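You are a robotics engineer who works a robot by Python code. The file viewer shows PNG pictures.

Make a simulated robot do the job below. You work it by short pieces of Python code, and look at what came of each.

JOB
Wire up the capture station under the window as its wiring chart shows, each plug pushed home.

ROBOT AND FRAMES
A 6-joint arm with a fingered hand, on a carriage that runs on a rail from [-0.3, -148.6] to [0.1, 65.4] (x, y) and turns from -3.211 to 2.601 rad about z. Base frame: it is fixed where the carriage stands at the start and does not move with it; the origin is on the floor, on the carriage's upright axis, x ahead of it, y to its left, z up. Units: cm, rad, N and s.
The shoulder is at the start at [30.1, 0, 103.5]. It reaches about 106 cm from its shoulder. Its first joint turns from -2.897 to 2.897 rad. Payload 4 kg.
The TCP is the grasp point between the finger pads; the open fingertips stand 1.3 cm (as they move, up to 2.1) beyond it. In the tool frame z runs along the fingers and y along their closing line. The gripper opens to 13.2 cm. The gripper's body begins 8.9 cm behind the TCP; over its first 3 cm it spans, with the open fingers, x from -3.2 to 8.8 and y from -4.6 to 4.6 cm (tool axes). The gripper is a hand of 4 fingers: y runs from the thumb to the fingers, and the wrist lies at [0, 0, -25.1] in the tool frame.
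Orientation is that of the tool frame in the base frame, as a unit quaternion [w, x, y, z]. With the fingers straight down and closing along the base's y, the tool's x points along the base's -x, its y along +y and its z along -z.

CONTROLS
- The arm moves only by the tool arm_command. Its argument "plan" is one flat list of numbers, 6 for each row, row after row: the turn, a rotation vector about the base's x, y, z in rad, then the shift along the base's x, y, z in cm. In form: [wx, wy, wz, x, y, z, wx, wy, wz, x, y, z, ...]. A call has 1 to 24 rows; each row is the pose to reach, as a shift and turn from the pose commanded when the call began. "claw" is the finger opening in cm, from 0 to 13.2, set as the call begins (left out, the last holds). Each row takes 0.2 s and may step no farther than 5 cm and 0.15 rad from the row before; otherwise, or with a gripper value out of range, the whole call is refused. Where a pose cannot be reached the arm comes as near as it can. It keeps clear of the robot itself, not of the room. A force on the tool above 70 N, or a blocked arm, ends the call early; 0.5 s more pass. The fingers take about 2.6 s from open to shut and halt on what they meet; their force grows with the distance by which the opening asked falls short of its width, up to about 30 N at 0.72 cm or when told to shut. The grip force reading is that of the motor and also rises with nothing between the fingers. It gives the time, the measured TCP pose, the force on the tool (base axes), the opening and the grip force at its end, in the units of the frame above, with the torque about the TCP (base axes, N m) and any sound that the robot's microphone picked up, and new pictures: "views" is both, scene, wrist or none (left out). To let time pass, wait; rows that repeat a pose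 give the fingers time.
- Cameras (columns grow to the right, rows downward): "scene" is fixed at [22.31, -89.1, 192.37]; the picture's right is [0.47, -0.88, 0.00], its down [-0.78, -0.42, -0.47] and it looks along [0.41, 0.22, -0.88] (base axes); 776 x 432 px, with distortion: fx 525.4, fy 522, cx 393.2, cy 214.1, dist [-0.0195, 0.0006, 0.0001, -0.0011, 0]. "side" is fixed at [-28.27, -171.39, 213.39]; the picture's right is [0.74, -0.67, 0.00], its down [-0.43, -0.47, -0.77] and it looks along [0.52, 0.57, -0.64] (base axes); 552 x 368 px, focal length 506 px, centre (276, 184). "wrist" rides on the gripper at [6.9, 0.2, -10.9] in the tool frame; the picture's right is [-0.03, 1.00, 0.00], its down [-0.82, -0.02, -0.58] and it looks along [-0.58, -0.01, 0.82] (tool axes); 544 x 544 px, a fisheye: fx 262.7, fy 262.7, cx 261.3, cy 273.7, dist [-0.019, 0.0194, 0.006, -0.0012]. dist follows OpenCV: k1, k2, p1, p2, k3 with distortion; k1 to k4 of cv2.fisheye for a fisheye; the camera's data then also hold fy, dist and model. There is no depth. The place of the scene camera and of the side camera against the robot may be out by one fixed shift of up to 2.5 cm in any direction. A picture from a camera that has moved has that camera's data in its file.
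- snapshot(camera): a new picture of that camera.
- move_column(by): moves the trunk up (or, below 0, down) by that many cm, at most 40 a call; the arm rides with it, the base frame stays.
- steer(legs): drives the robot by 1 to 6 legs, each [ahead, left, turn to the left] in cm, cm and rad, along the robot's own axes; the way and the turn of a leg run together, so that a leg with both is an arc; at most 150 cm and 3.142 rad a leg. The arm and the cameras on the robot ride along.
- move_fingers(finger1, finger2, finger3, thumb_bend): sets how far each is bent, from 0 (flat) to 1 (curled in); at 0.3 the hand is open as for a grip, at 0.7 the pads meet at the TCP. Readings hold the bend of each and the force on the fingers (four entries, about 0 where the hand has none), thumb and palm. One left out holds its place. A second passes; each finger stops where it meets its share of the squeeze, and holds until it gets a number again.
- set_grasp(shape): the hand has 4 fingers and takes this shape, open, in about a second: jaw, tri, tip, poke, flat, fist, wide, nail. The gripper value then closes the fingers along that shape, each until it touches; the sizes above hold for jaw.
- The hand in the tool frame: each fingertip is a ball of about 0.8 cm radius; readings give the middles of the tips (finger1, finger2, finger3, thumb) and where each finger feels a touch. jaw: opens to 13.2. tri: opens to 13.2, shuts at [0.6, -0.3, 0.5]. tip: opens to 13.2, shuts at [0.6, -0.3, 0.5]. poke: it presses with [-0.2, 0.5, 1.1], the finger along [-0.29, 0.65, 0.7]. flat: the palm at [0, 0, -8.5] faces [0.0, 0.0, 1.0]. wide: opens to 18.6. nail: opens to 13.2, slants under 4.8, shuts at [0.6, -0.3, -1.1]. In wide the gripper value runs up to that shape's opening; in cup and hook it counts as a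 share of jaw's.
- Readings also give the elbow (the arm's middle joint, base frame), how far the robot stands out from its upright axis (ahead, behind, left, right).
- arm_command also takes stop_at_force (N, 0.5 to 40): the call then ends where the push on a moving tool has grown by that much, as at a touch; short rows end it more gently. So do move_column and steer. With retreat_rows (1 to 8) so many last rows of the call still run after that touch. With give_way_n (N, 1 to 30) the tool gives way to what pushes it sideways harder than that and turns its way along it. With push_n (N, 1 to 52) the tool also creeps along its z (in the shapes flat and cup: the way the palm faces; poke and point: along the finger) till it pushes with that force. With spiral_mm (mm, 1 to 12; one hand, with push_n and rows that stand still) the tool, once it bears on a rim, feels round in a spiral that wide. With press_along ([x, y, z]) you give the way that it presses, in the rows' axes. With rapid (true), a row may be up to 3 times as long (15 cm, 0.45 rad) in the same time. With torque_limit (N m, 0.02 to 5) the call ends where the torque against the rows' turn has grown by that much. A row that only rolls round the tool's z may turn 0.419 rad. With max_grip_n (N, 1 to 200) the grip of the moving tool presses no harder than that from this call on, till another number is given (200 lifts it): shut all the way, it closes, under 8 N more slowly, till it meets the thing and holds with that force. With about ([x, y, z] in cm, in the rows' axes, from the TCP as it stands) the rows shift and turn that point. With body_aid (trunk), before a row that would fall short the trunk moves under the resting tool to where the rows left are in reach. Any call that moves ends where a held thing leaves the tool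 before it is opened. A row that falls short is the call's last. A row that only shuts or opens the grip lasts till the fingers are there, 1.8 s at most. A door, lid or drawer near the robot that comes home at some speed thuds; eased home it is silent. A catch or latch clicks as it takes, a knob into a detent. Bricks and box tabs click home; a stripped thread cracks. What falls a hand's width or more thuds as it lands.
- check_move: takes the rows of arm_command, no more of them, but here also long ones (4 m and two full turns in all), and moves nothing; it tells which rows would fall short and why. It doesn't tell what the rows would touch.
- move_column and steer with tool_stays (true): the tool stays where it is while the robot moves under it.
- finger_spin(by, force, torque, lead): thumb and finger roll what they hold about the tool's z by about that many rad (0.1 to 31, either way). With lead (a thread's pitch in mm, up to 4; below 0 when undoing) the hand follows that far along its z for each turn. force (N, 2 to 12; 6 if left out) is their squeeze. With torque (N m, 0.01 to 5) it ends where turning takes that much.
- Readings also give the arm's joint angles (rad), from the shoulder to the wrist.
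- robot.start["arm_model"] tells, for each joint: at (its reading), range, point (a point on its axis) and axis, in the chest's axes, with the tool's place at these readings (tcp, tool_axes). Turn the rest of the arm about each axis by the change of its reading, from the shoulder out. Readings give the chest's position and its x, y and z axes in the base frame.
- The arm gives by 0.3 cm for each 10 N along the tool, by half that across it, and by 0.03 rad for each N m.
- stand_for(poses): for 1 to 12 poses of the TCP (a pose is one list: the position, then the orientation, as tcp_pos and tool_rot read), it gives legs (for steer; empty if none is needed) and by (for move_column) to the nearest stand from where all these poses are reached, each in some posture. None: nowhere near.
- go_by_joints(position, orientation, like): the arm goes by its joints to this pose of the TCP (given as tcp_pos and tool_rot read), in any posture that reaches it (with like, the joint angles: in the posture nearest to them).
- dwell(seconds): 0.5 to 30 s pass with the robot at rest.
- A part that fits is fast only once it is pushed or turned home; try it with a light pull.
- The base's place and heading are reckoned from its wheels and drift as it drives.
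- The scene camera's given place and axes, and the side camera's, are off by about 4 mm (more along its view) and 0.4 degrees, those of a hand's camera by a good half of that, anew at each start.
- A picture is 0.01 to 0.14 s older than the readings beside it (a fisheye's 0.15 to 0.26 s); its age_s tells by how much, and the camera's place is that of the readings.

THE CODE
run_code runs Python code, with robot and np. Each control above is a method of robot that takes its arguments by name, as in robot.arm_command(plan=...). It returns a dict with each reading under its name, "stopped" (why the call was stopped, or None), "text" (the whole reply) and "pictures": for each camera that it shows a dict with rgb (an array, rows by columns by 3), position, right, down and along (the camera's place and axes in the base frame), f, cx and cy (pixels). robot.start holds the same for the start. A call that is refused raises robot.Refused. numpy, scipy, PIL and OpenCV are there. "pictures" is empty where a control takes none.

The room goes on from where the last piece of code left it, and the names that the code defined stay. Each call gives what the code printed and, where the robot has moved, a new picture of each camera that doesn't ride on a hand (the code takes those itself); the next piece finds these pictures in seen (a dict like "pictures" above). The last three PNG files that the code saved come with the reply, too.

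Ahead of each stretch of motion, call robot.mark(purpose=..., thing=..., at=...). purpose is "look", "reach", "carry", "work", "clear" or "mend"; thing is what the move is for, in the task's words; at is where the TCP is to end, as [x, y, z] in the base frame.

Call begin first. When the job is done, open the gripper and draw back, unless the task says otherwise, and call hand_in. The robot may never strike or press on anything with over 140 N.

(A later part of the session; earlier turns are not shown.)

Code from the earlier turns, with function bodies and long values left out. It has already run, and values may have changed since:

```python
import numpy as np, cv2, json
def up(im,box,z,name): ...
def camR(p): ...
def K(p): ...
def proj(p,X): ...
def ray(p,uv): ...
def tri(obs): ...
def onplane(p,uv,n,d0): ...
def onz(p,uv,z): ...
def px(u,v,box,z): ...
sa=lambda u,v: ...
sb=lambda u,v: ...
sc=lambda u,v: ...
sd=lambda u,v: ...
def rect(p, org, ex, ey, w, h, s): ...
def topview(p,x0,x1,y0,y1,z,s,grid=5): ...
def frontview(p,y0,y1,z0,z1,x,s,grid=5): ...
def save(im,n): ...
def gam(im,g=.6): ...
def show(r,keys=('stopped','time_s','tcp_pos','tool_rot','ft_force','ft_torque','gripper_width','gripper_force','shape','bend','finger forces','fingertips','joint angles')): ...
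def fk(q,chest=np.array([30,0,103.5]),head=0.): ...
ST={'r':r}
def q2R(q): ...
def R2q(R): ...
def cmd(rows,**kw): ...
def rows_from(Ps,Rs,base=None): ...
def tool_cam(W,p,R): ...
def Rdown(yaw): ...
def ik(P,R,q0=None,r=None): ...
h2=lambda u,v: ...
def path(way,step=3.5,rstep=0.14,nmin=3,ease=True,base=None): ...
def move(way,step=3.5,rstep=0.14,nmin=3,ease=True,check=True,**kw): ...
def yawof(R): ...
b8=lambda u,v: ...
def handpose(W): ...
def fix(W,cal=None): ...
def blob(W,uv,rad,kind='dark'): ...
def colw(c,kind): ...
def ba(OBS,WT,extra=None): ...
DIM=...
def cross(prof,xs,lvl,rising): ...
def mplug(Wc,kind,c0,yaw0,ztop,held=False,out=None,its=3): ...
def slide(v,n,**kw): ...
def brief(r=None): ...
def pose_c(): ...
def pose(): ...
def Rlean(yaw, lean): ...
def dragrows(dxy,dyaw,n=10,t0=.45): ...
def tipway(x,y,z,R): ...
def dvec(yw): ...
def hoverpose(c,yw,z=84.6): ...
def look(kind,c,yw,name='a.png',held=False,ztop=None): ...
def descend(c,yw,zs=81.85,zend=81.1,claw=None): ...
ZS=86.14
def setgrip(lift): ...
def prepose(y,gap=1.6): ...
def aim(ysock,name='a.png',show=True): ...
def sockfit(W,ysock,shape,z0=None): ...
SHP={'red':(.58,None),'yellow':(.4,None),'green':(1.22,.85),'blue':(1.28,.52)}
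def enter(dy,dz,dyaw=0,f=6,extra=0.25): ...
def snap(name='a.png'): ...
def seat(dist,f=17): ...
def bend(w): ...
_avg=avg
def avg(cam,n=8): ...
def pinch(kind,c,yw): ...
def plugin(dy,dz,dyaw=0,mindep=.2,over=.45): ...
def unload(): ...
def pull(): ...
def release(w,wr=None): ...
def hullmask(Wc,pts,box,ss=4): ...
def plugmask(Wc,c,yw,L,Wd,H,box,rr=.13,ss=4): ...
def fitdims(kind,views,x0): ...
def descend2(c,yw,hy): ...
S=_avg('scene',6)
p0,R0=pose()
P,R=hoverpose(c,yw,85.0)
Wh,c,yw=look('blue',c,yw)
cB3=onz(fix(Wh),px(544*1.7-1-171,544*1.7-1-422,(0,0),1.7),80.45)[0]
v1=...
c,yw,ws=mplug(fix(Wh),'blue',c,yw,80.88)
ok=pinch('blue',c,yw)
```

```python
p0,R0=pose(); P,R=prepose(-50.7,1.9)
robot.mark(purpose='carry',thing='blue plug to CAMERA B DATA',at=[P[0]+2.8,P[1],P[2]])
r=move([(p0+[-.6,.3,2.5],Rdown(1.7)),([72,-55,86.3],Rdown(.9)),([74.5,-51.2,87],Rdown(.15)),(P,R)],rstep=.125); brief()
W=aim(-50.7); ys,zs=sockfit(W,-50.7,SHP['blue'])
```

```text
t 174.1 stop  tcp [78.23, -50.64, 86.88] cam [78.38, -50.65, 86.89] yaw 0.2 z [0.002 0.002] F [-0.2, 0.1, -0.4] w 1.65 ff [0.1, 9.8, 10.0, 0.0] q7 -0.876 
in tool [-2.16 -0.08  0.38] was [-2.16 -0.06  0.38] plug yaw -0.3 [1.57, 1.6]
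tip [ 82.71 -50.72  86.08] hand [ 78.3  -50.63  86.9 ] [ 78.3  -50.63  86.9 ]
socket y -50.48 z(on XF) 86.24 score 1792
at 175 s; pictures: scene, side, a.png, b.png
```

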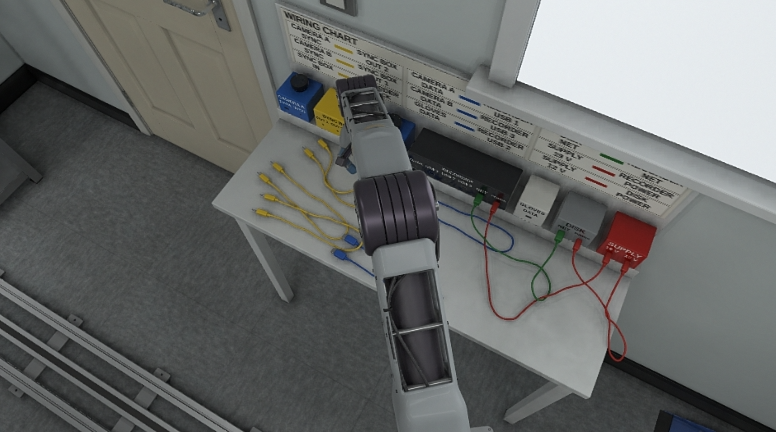

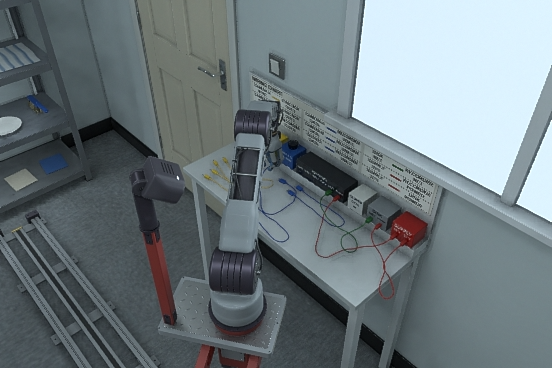

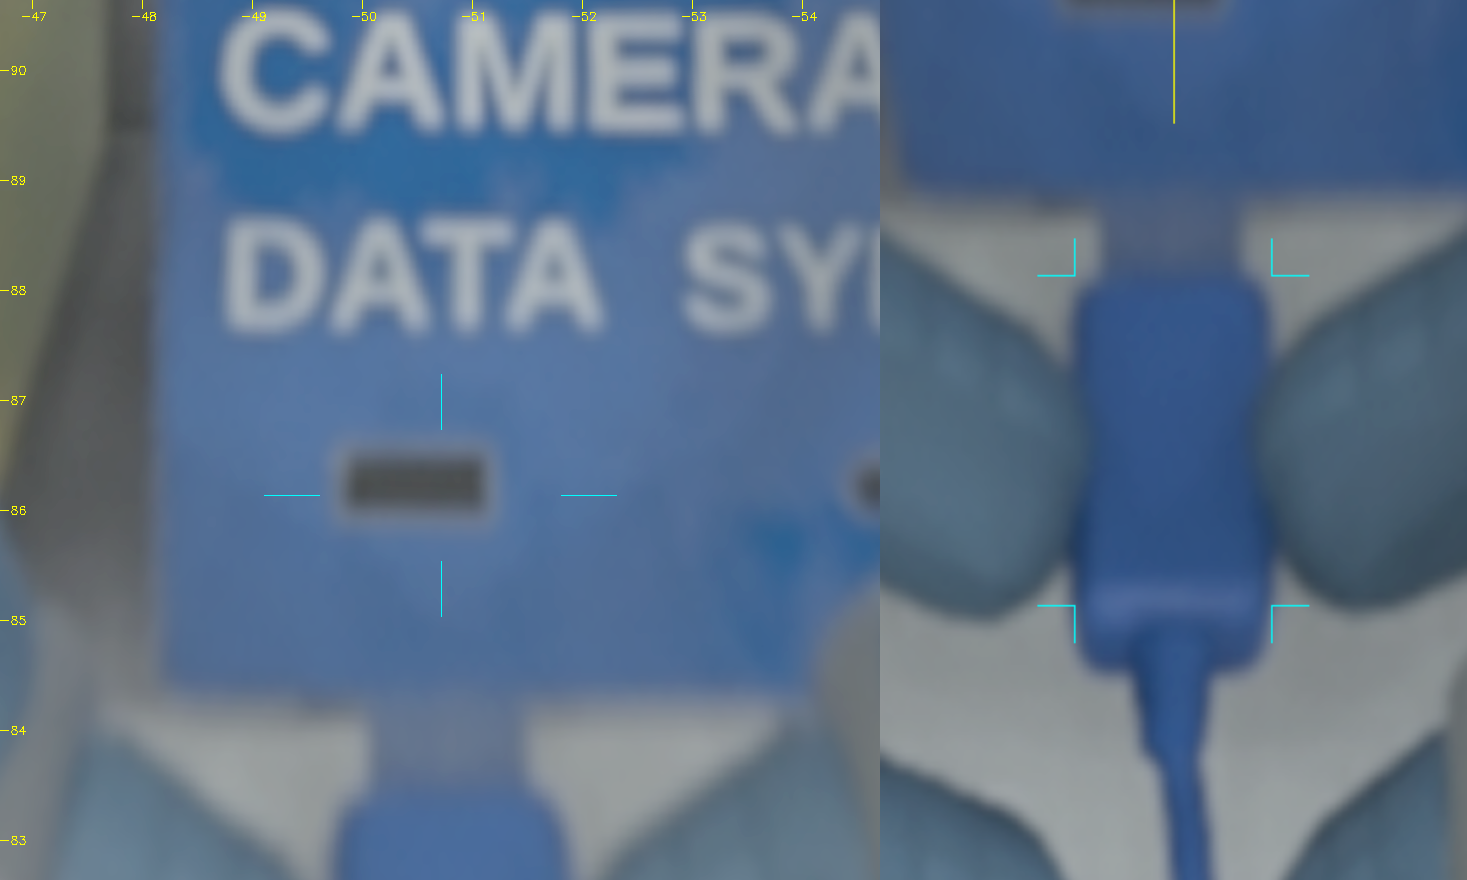

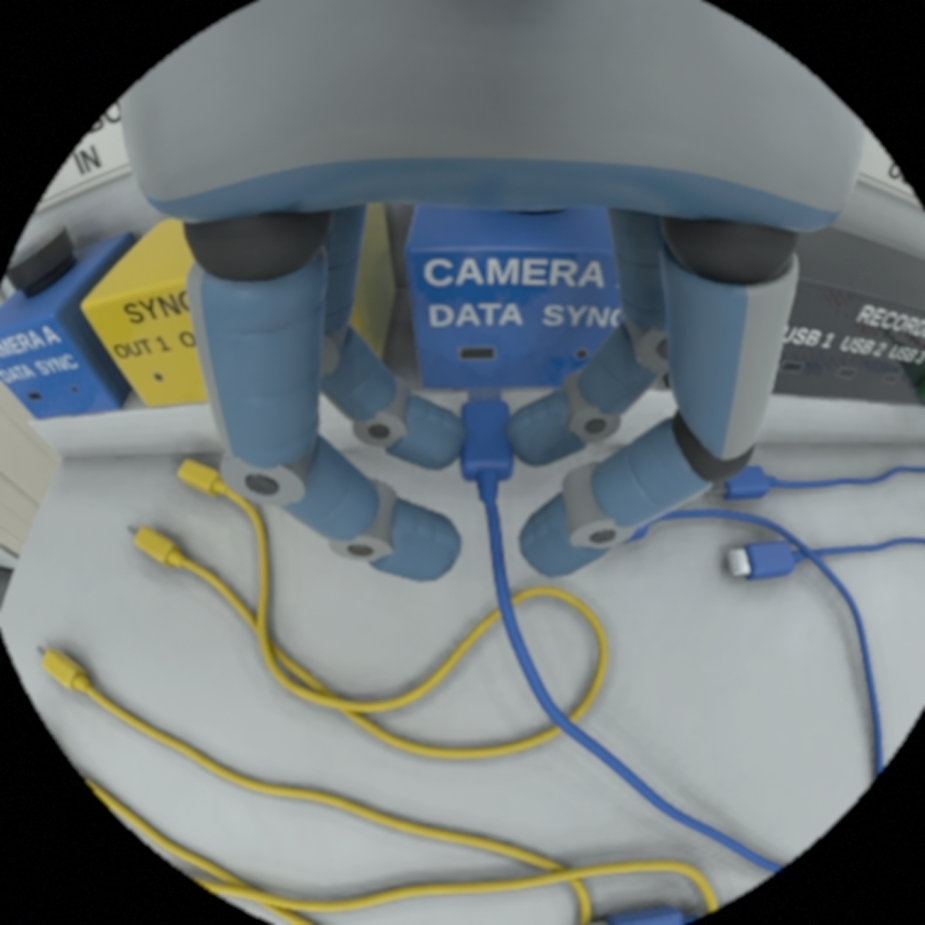

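```python
robot.mark(purpose='work',thing='blue plug into CAMERA B DATA',at=[81.1,-50.4,87.0])
ok=plugin(0.22,0.10,np.radians(.3),mindep=.22,over=.42); print(ok)
S=_avg('side',4); save(topview(S,54,88,-92,-44,83.3,28,5),'c.png')
```

```text
t 178.3 stop stopped in row 15: the force on the tool changed by as much  tcp [80.91, -50.34, 86.94] cam [80.89, -50.46, 86.93] yaw 0.5 z [-0.002  0.002] F [-1.1, 0.6, -0.3] w 1.65 ff [0.0, 10.3, 9.7, 0.0] q7 -0.901 
gap was 1.94 depth 0.66 of 0.90
t 180.1 stop  tcp [81.38, -50.38, 87.03] cam [81.28, -50.31, 87.01] yaw 0.5 z [-0.004  0.002] F [-10.5, -0.5, 0.5] w 1.65 ff [0.0, 9.7, 9.4, 0.1] q7 -0.906 
depth 1.09 [-10.5, -0.5, 0.5]
False
at 180 s; pictures: scene, side, a.png, b.png, c.png
```

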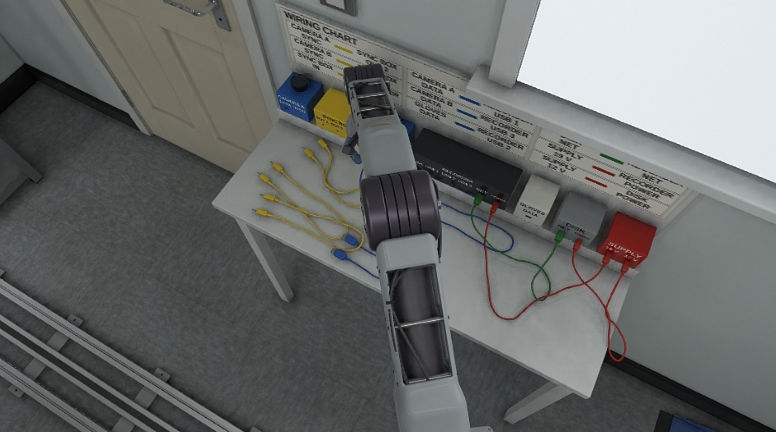

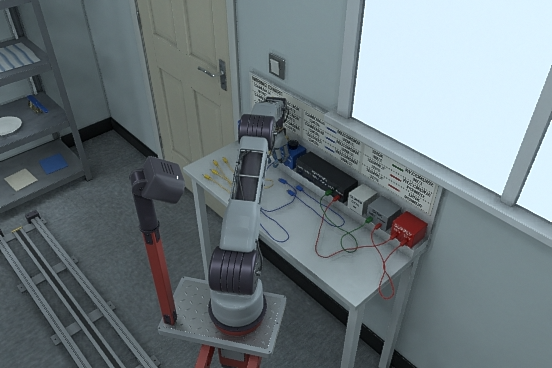

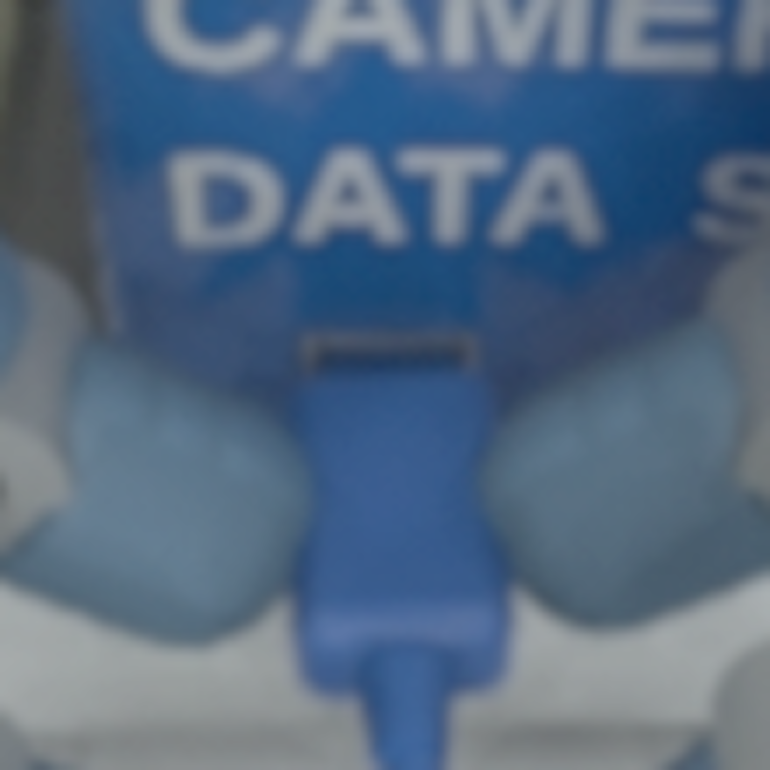

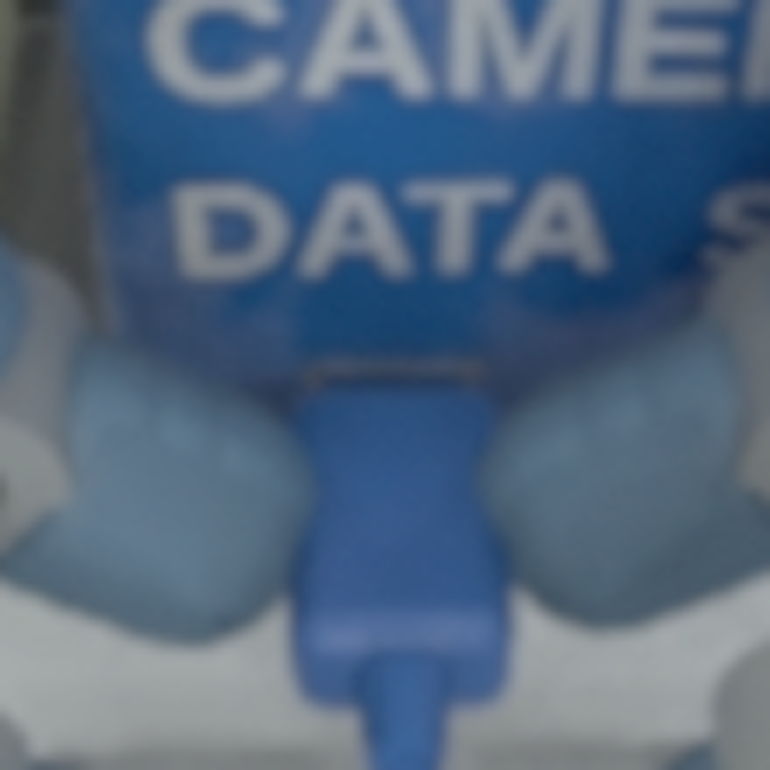

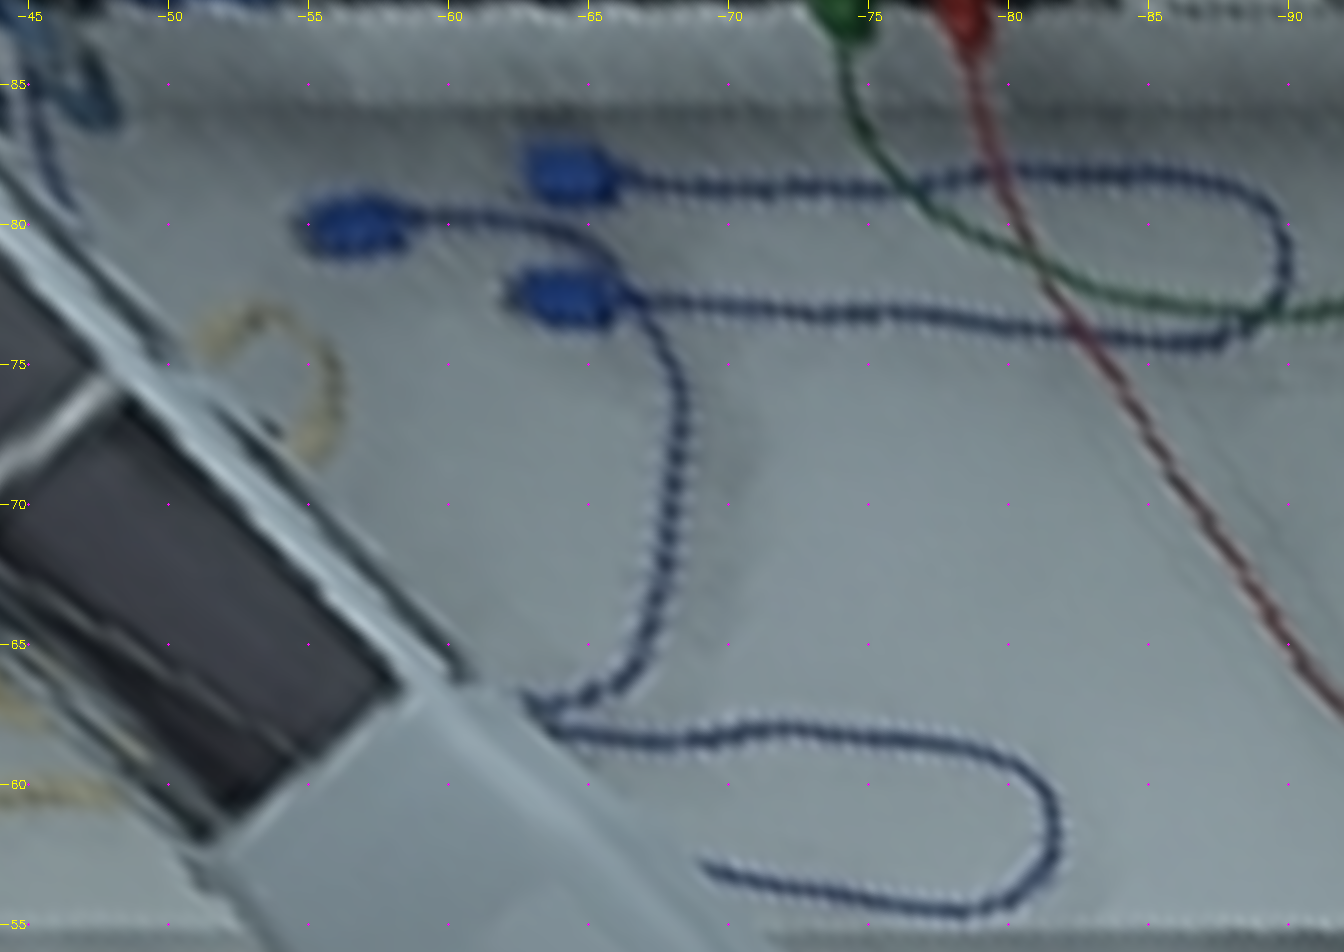

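```python
r=seat(.45,f=9); W=snap('b.png')
if r.get('heard'): print(pull())
```

```text
t 181.4 stop  tcp [81.62, -50.37, 87.03] cam [81.58, -50.25, 87.03] yaw 0.3 z [-0.004  0.002] F [-13.4, -0.4, -0.1] w 1.65 ff [0.0, 9.5, 10.1, 0.0] q7 -0.909 
depth 1.36 [-13.4, -0.4, -0.1]
at 181 s; pictures: scene, side, b.png
```

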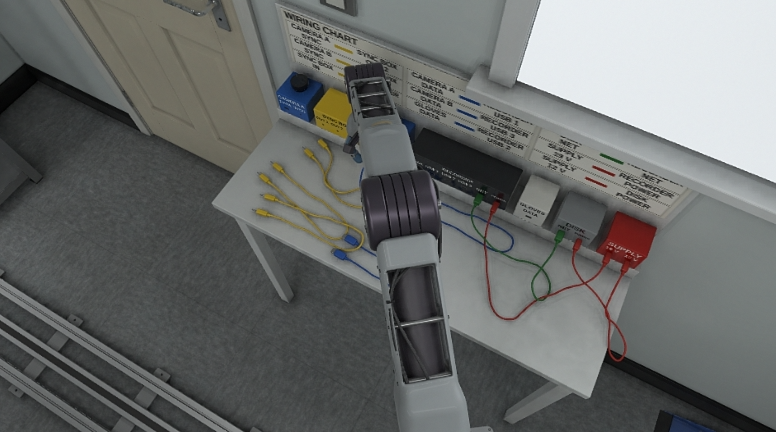

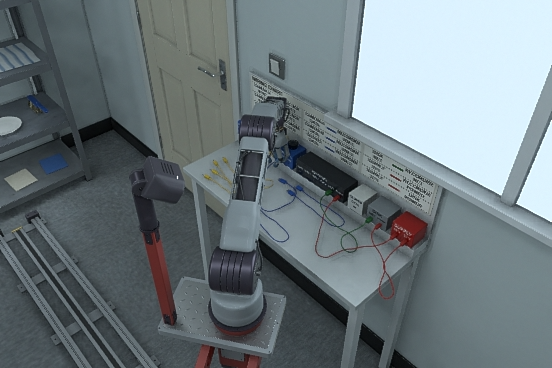

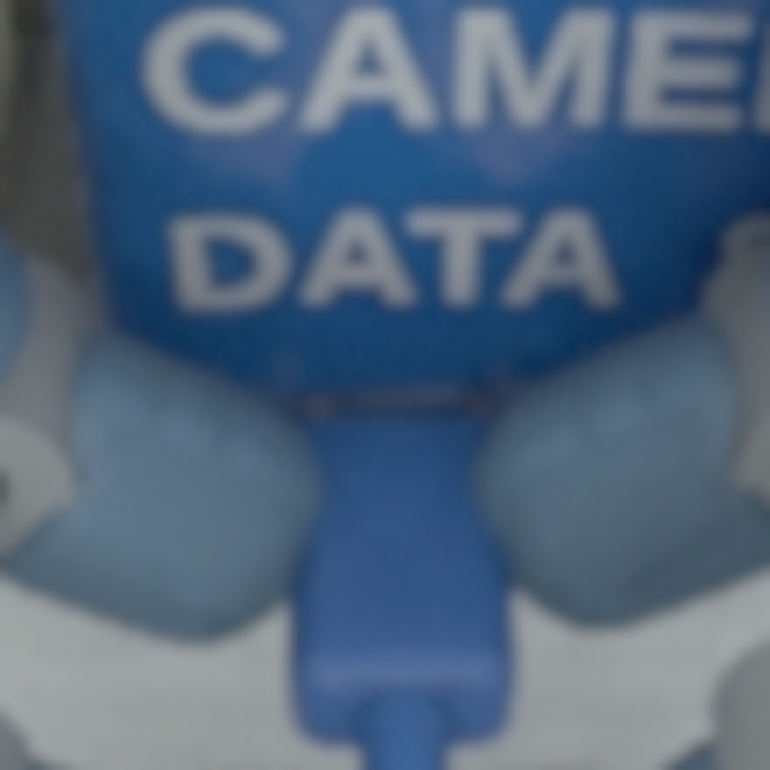

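```python
robot.mark(purpose='work',thing='press blue plug home in CAMERA B DATA',at=[79.3,-50.4,86.65])
r=cmd([[0,0,0,-.3,0,0],[0,0,0,-.62,0,0]]); brief()
release(2.0)
Wr=avg('wrist',6); hp,hR=handpose(Wr); out=[]
c,yw,ws=mplug(fix(Wr),'blue',[83,hp[1]-.08],0,ZS+.44,held=True,out=out); print(c.round(2),np.degrees(yw),ws,hp.round(2))
save(out[0],'a.png')
```

```text
t 182.1 stop  tcp [81.34, -50.38, 87.01] cam [81.47, -50.44, 86.98] yaw 0.5 z [-0.002  0.002] F [-1.2, 2.6, -2.1] w 1.65 ff [0.1, 10.7, 8.6, 0.0] q7 -0.908 
t 183.2 stop  tcp [81.37, -50.41, 87.02] cam [81.5, -50.47, 86.98] yaw 0.5 z [-0.002 -0.   ] F [-0.59, 0.33, -0.38] w 1.76 ff [0.0, 0.0, 0.0, 0.1] q7 -0.906 
[[1.8, 1.67, 0.54], [-1.8, 2.02, 0.44], [-1.77, -1.99, 0.49], [1.73, -1.56, 0.57]]
[ 82.97 -50.49  86.58] 1.4879363859339267 (np.float64(1.68), np.float64(1.58)) [ 81.44 -50.44  87.  ]
at 183 s; pictures: scene, side, a.png
```

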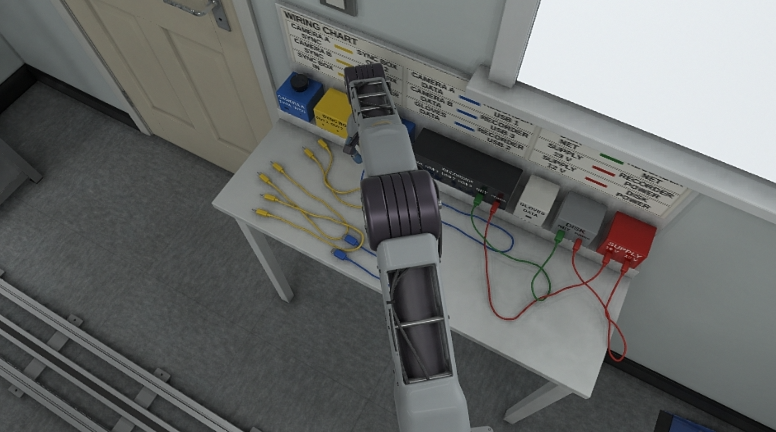

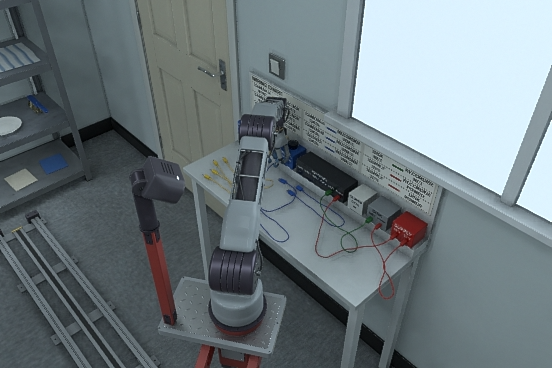

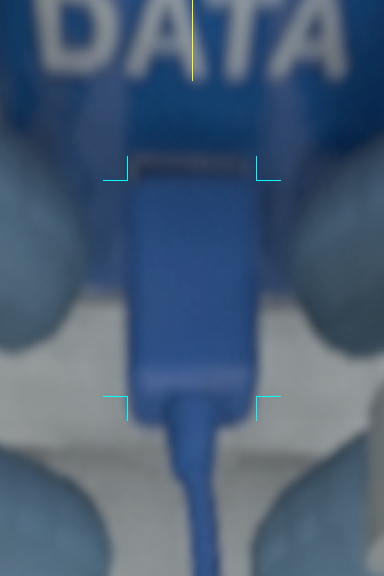

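```python
r=cmd([[0,0,0,-1.0,-.02,0],[0,0,0,-2.2,-.05,-.15],[0,0,0,-2.7,-.05,-.3]]); brief()
r=robot.move_fingers(finger2=bend(.15),finger3=bend(.15)); ST['r']=r; brief(); print(r['fingertips'])
W=snap('a.png')
r=slide([1.6,0,-.05],12,stop_at_force=22); brief(); print(r.get('touch'),r['fingertips']); W=snap('b.png')
```

```text
t 184.2 stop  tcp [78.79, -50.45, 86.91] cam [78.78, -50.5, 86.72] yaw 0.5 z [-0.002 -0.   ] F [-0.7, -0.1, 0.3] w 1.76 ff [0.0, 0.1, 0.0, 0.1] q7 -0.883 
t 185.1 stop  tcp [78.81, -50.47, 86.89] cam [78.8, -50.51, 86.71] yaw 0.5 z [-0.002 -0.   ] F [-0.03, -0.3, 0.09] w 1.76 ff [0.0, 0.0, 0.1, 0.0] q7 -0.883 
[[1.8, 1.67, 0.54], [-1.75, 1.06, 0.48], [-1.72, -1.07, 0.64], [1.73, -1.56, 0.57]]
t 188.3 stop stopped in row 12: the force on the tool changed by as much  tcp [79.45, -50.57, 86.59] cam [79.48, -50.37, 86.57] yaw 0.5 z [-0.01  -0.002] F [-6.9, 1.0, 1.0] w 1.77 ff [0.0, 4.1, 3.5, 0.0] q7 -0.894 HEARD snap
[None, [-2.39, 0.83, 0.63], [-2.49, -0.85, 0.49], None] [[1.8, 1.67, 0.54], [-1.77, 0.96, 0.52], [-1.86, -0.97, 0.67], [1.73, -1.56, 0.57]]
at 188 s; pictures: scene, side, a.png, b.png
```

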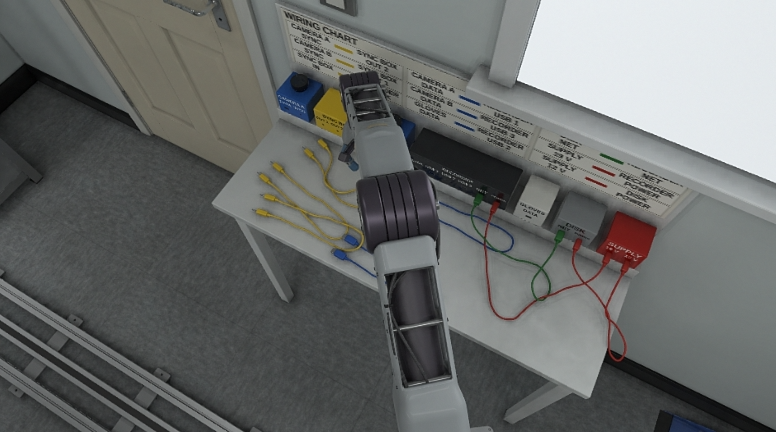

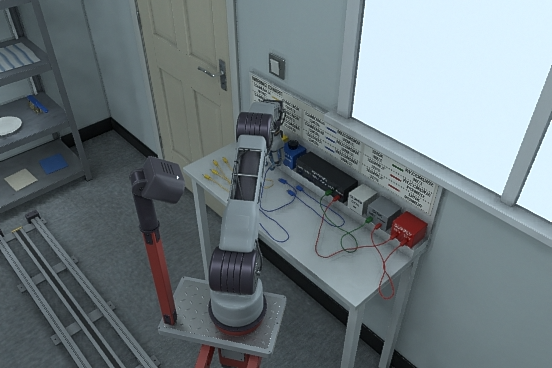

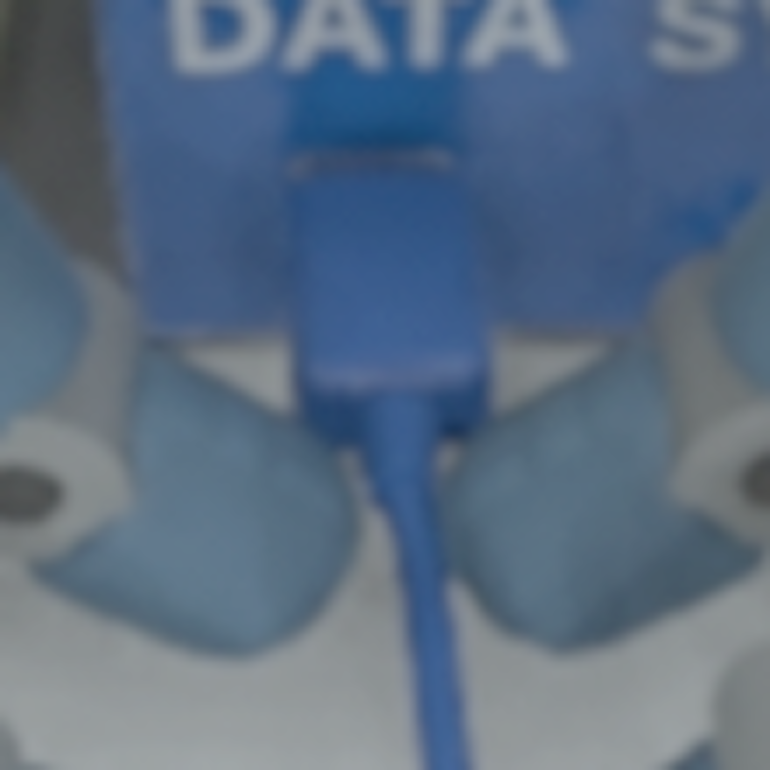

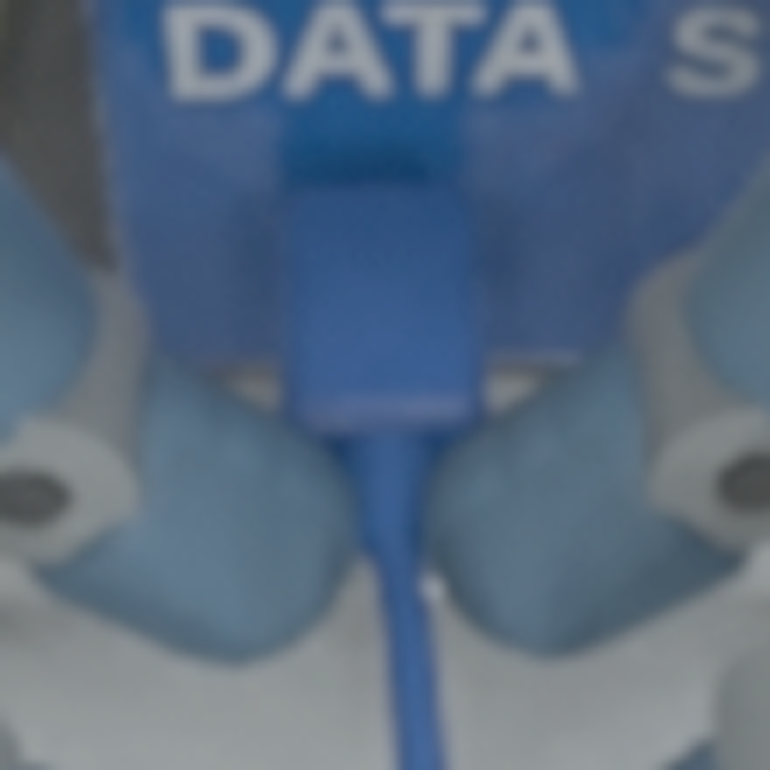

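```python
DIM['blue']['pin']=1.07
robot.mark(purpose='clear',thing='blue plug in CAMERA B DATA',at=[78.5,-51,89.8])
r=cmd([[0,0,0,-.45,0,0]]); release(0.7,0.7)
p0,R0=pose()
robot.mark(purpose='reach',thing='other plug of that blue cable',at=[79.8,-59.5,81.6])
r=move([(p0+[-.2,0,2.4],R0),([78.3,-56,89.3],Rdown(0)),([78.0,-59.6,86.5],Rdown(0))],step=2.5); brief()
Wh=avg('wrist',6); save(topview(fix(Wh),70,86,-72,-50,80.5,60,1),'a.png')
```

```text
t 190.5 stop  tcp [79.24, -50.5, 86.74] cam [79.15, -50.49, 86.64] yaw 0.5 z [0.004 0.   ] F [0.27, -0.15, -0.15] w 1.16 ff [0.0, 0.0, 0.0, 0.0] q7 -0.885 
[[1.81, 1.32, 0.49], [-1.76, 1.18, 0.49], [-1.88, -1.24, 0.54], [1.87, -1.26, 0.49]]
t 192.2 stop  tcp [77.99, -59.56, 86.46] cam [78.13, -59.45, 86.51] yaw -0.1 z [0.004 0.002] F [-0.7, 0.4, -0.9] w 1.15 ff [0.0, 0.1, 0.0, 0.0] q7 -0.976
at 192 s; pictures: scene, side, a.png
```

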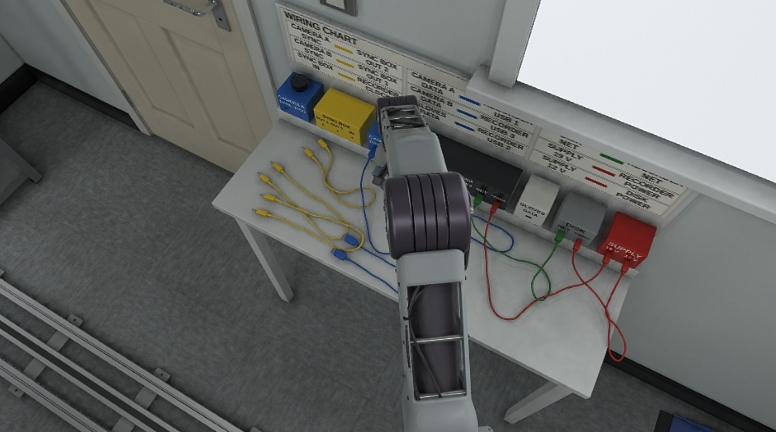

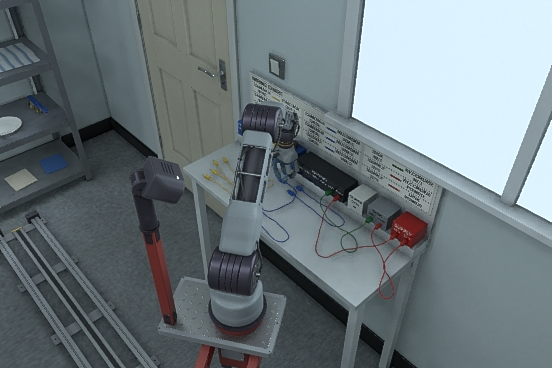

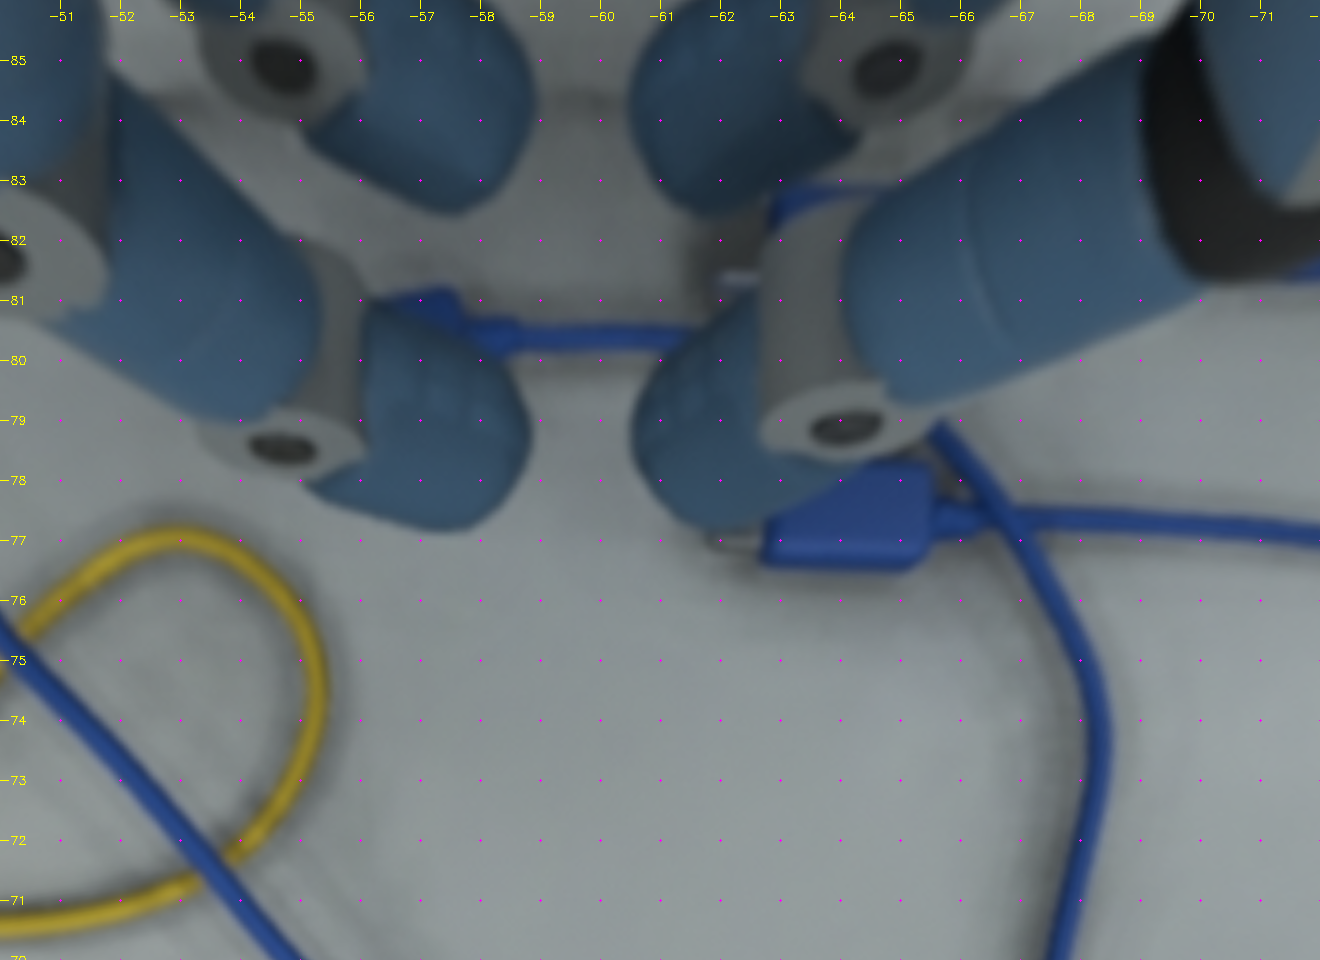

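```python
robot.mark(purpose='work',thing='draw blue plug away from the shelf',at=[77.6,-59.0,81.6])
r=move([([80.1,-59.1,84],Rdown(0)),([80.2,-59.05,81.62],Rdown(0))],step=.5,stop_at_force=4); brief()
if not r['stopped'] or r['tcp_pos'][2]<81.8:
    r=slide([-2.5,.1,0],7,stop_at_force=6); brief()
Wh=avg('wrist',6); save(topview(fix(Wh),70,86,-72,-50,80.5,60,1),'a.png')
```

```text
t 194.9 stop  tcp [80.01, -59.06, 81.59] cam [80.25, -59.09, 81.52] yaw -0.0 z [-0.006 -0.004] F [0.4, -0.4, 0.0] w 1.15 ff [0.0, 0.0, 0.1, 0.0] q7 -0.988 
t 196.8 stop  tcp [77.58, -58.97, 81.72] cam [77.68, -59.07, 81.68] yaw -0.0 z [-0.006 -0.004] F [0.3, -0.4, 0.0] w 1.15 ff [0.0, 0.0, 0.0, 0.0] q7 -0.963
at 197 s; pictures: scene, side, a.png
```

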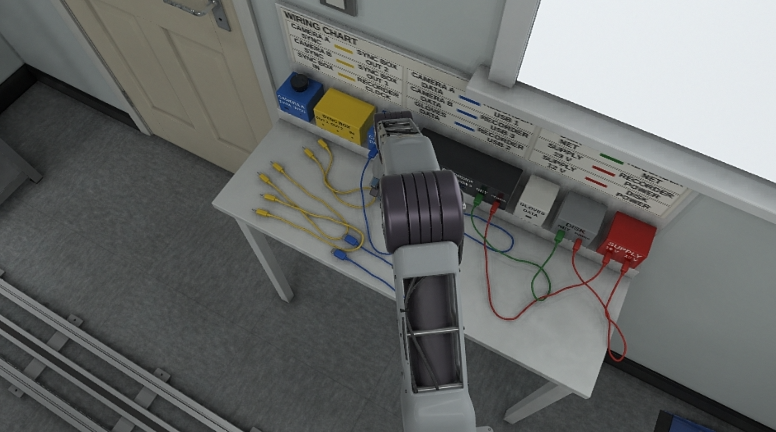

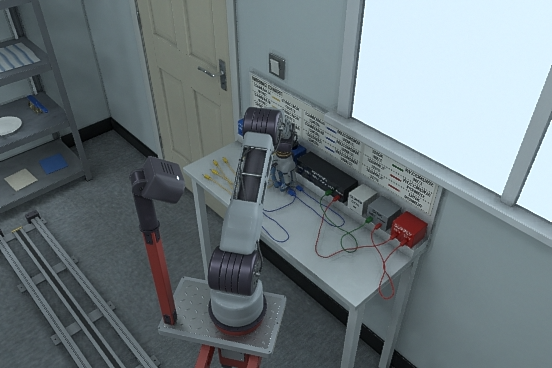

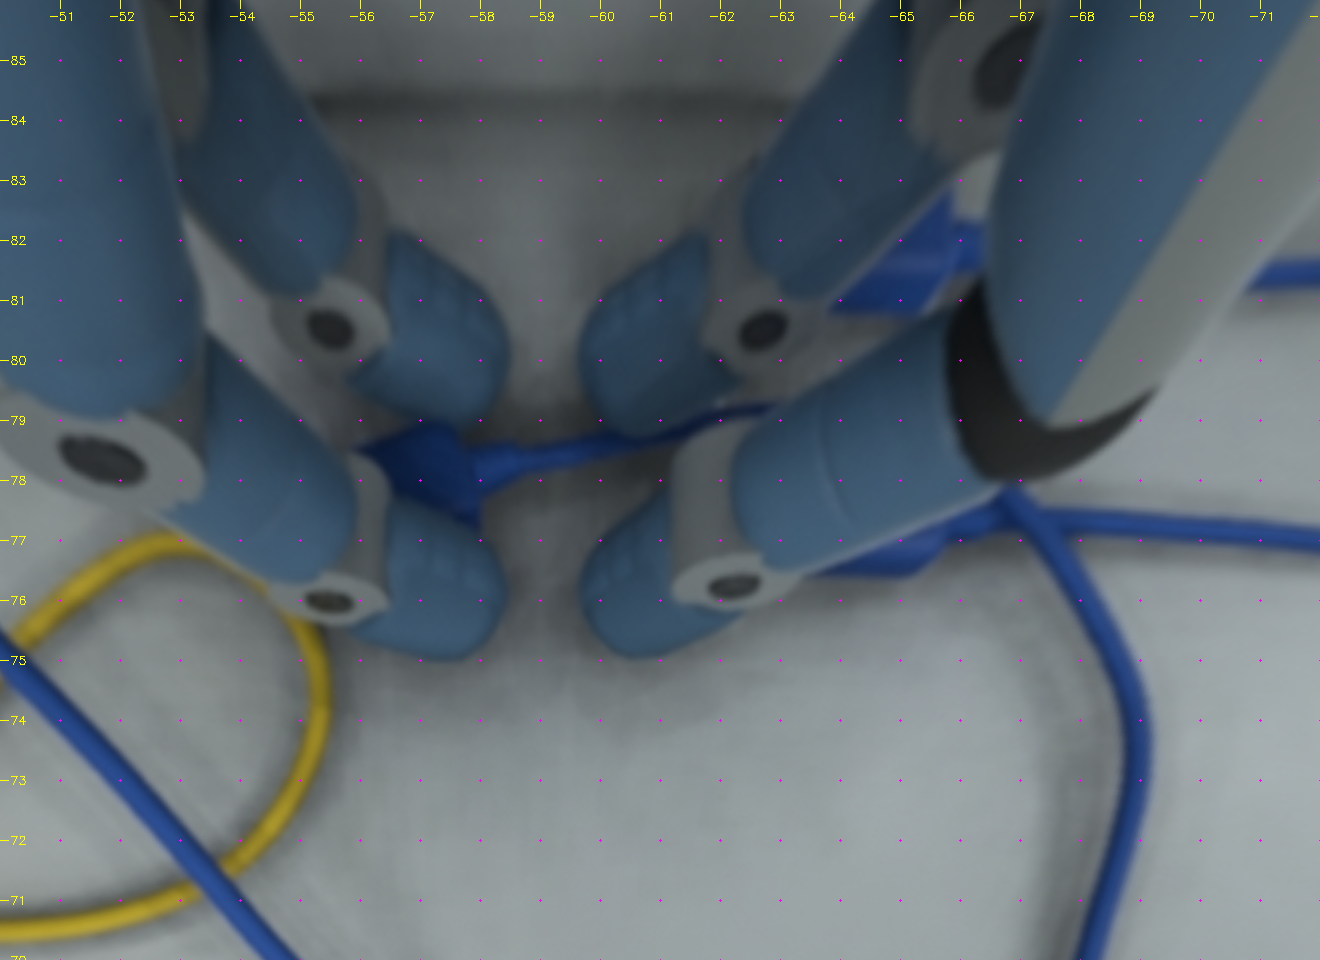

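```python
c=np.array([77.6,-56.4]);yw=np.radians(100)
p0,R0=pose(); P,R=hoverpose(c,yw,84.4)
robot.mark(purpose='reach',thing='other plug of that blue cable',at=[P[0],P[1],81.4])
r=move([(p0+[.2,0,1.8],R0),([77.5,-59,84.6],Rdown(.9)),(P,R)],claw=2.4); brief()
Wh,c,yw=look('blue',c,yw)
```

```text
t 201.1 stop  tcp [77.91, -58.46, 84.39] cam [77.87, -58.57, 84.39] yaw 99.8 z [0.005 0.003] F [0.2, -0.4, 0.6] w 2.42 ff [0.0, 0.1, 0.1, 0.0] q7 -2.705 
fit failed [(0.75, np.float64(nan), np.float64(nan)), (-0.8999999999999999, np.float64(nan), np.float64(nan))] 0.8684722222222221
plug [ 77.6  -56.4   80.88] yaw 100.0 w [nan, nan]
at 201 s; pictures: scene, side, a.png
```

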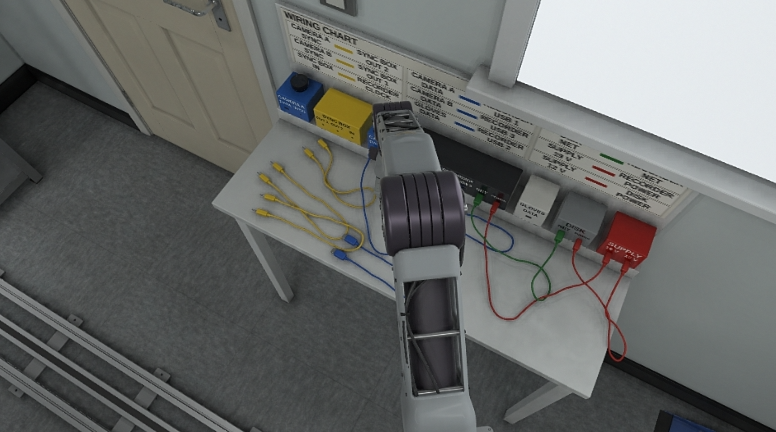

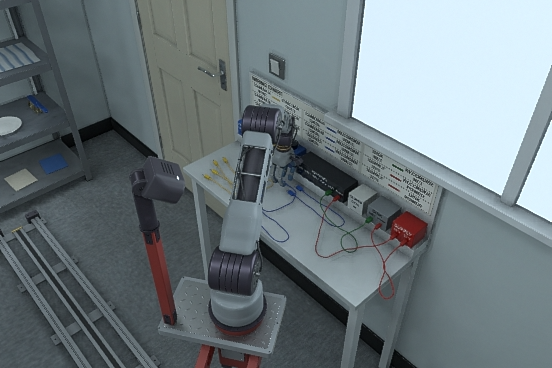

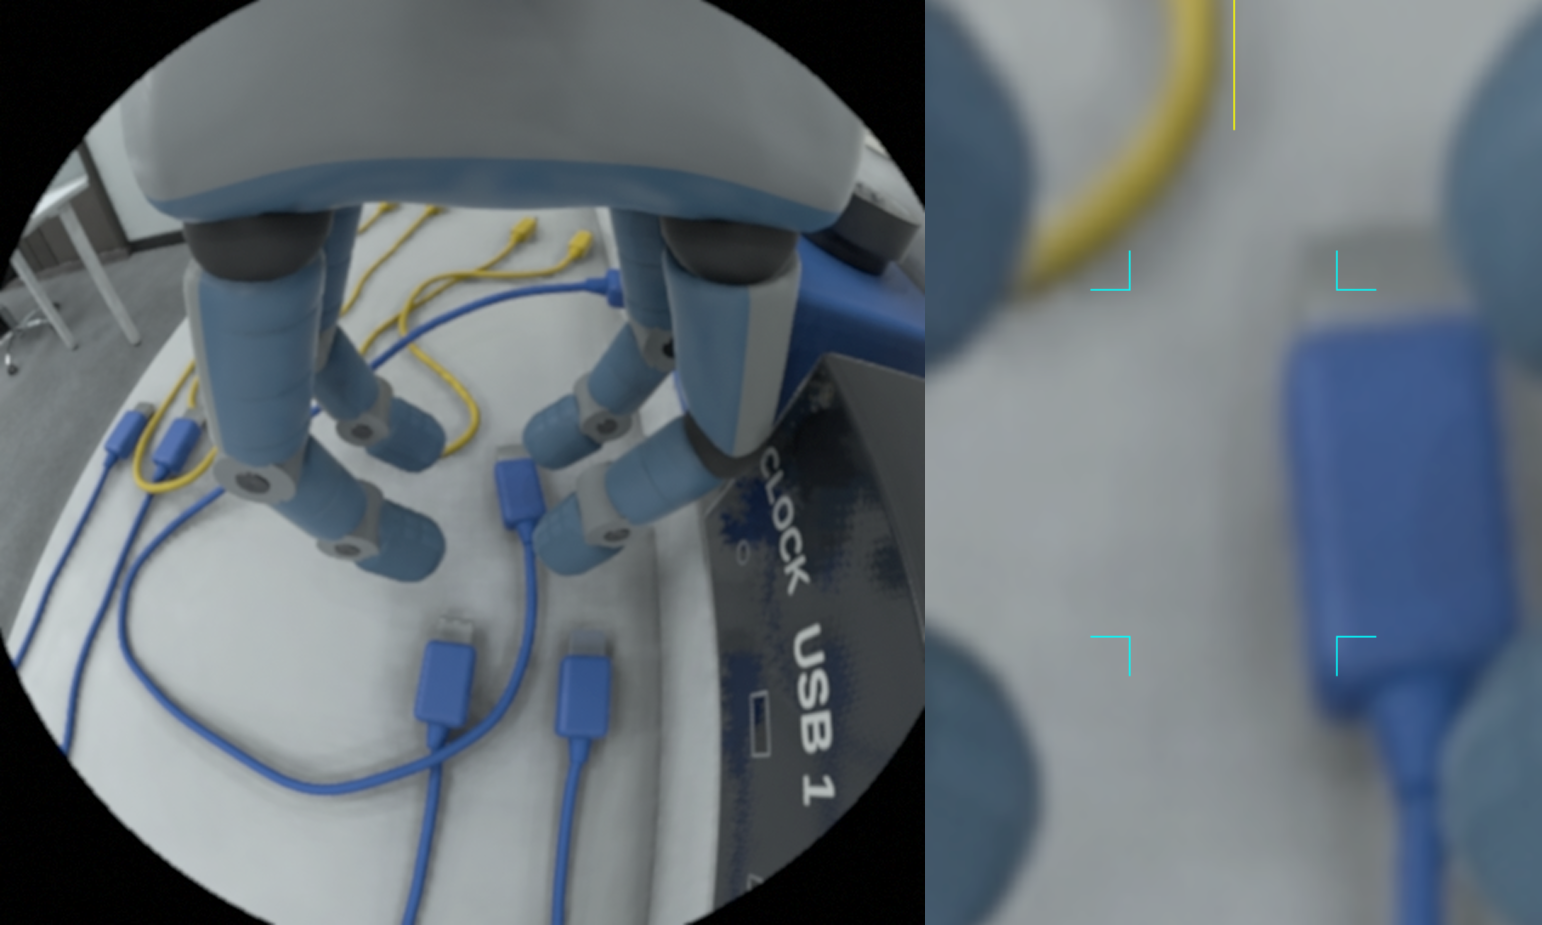

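```python
c,yw,ws=mplug(fix(Wh),'blue',[78.95,-56.45],np.radians(105),80.88); print(c,np.degrees(yw),ws)
hy=np.radians(100); n_=np.array([-np.sin(hy),np.cos(hy),0])
pin_=c-.35*dvec(yw); pin_=pin_+n_*1.4; print(pin_)
P=pin_-1.8*dvec(hy); R=Rdown(hy)
r=move([([P[0],P[1],83.4],R),([P[0],P[1],81.65],R)],step=.45,claw=5.2,stop_at_force=4); brief()
W=avg('wrist',4); save(cv2.resize(gam(W['rgb'],.75)[::-1,::-1],None,fx=1.7,fy=1.7,interpolation=cv2.INTER_CUBIC),'a.png')
```

```text
[ 78.90229827 -56.41056554  80.88      ] 105.51348035659477 (np.float64(1.66), np.float64(1.68))
[ 77.6171802  -56.99092163  80.88      ]
t 202.8 stop stopped in row 6: the force on the tool changed by as much a tcp [77.86, -58.77, 82.64] cam [77.83, -58.79, 82.6] yaw 99.7 z [ 0.002 -0.001] F [-4.3, -0.4, -0.1] w 5.15 ff [0.0, 0.0, 0.0, 0.1] q7 -2.702
at 203 s; pictures: scene, side, a.png
```

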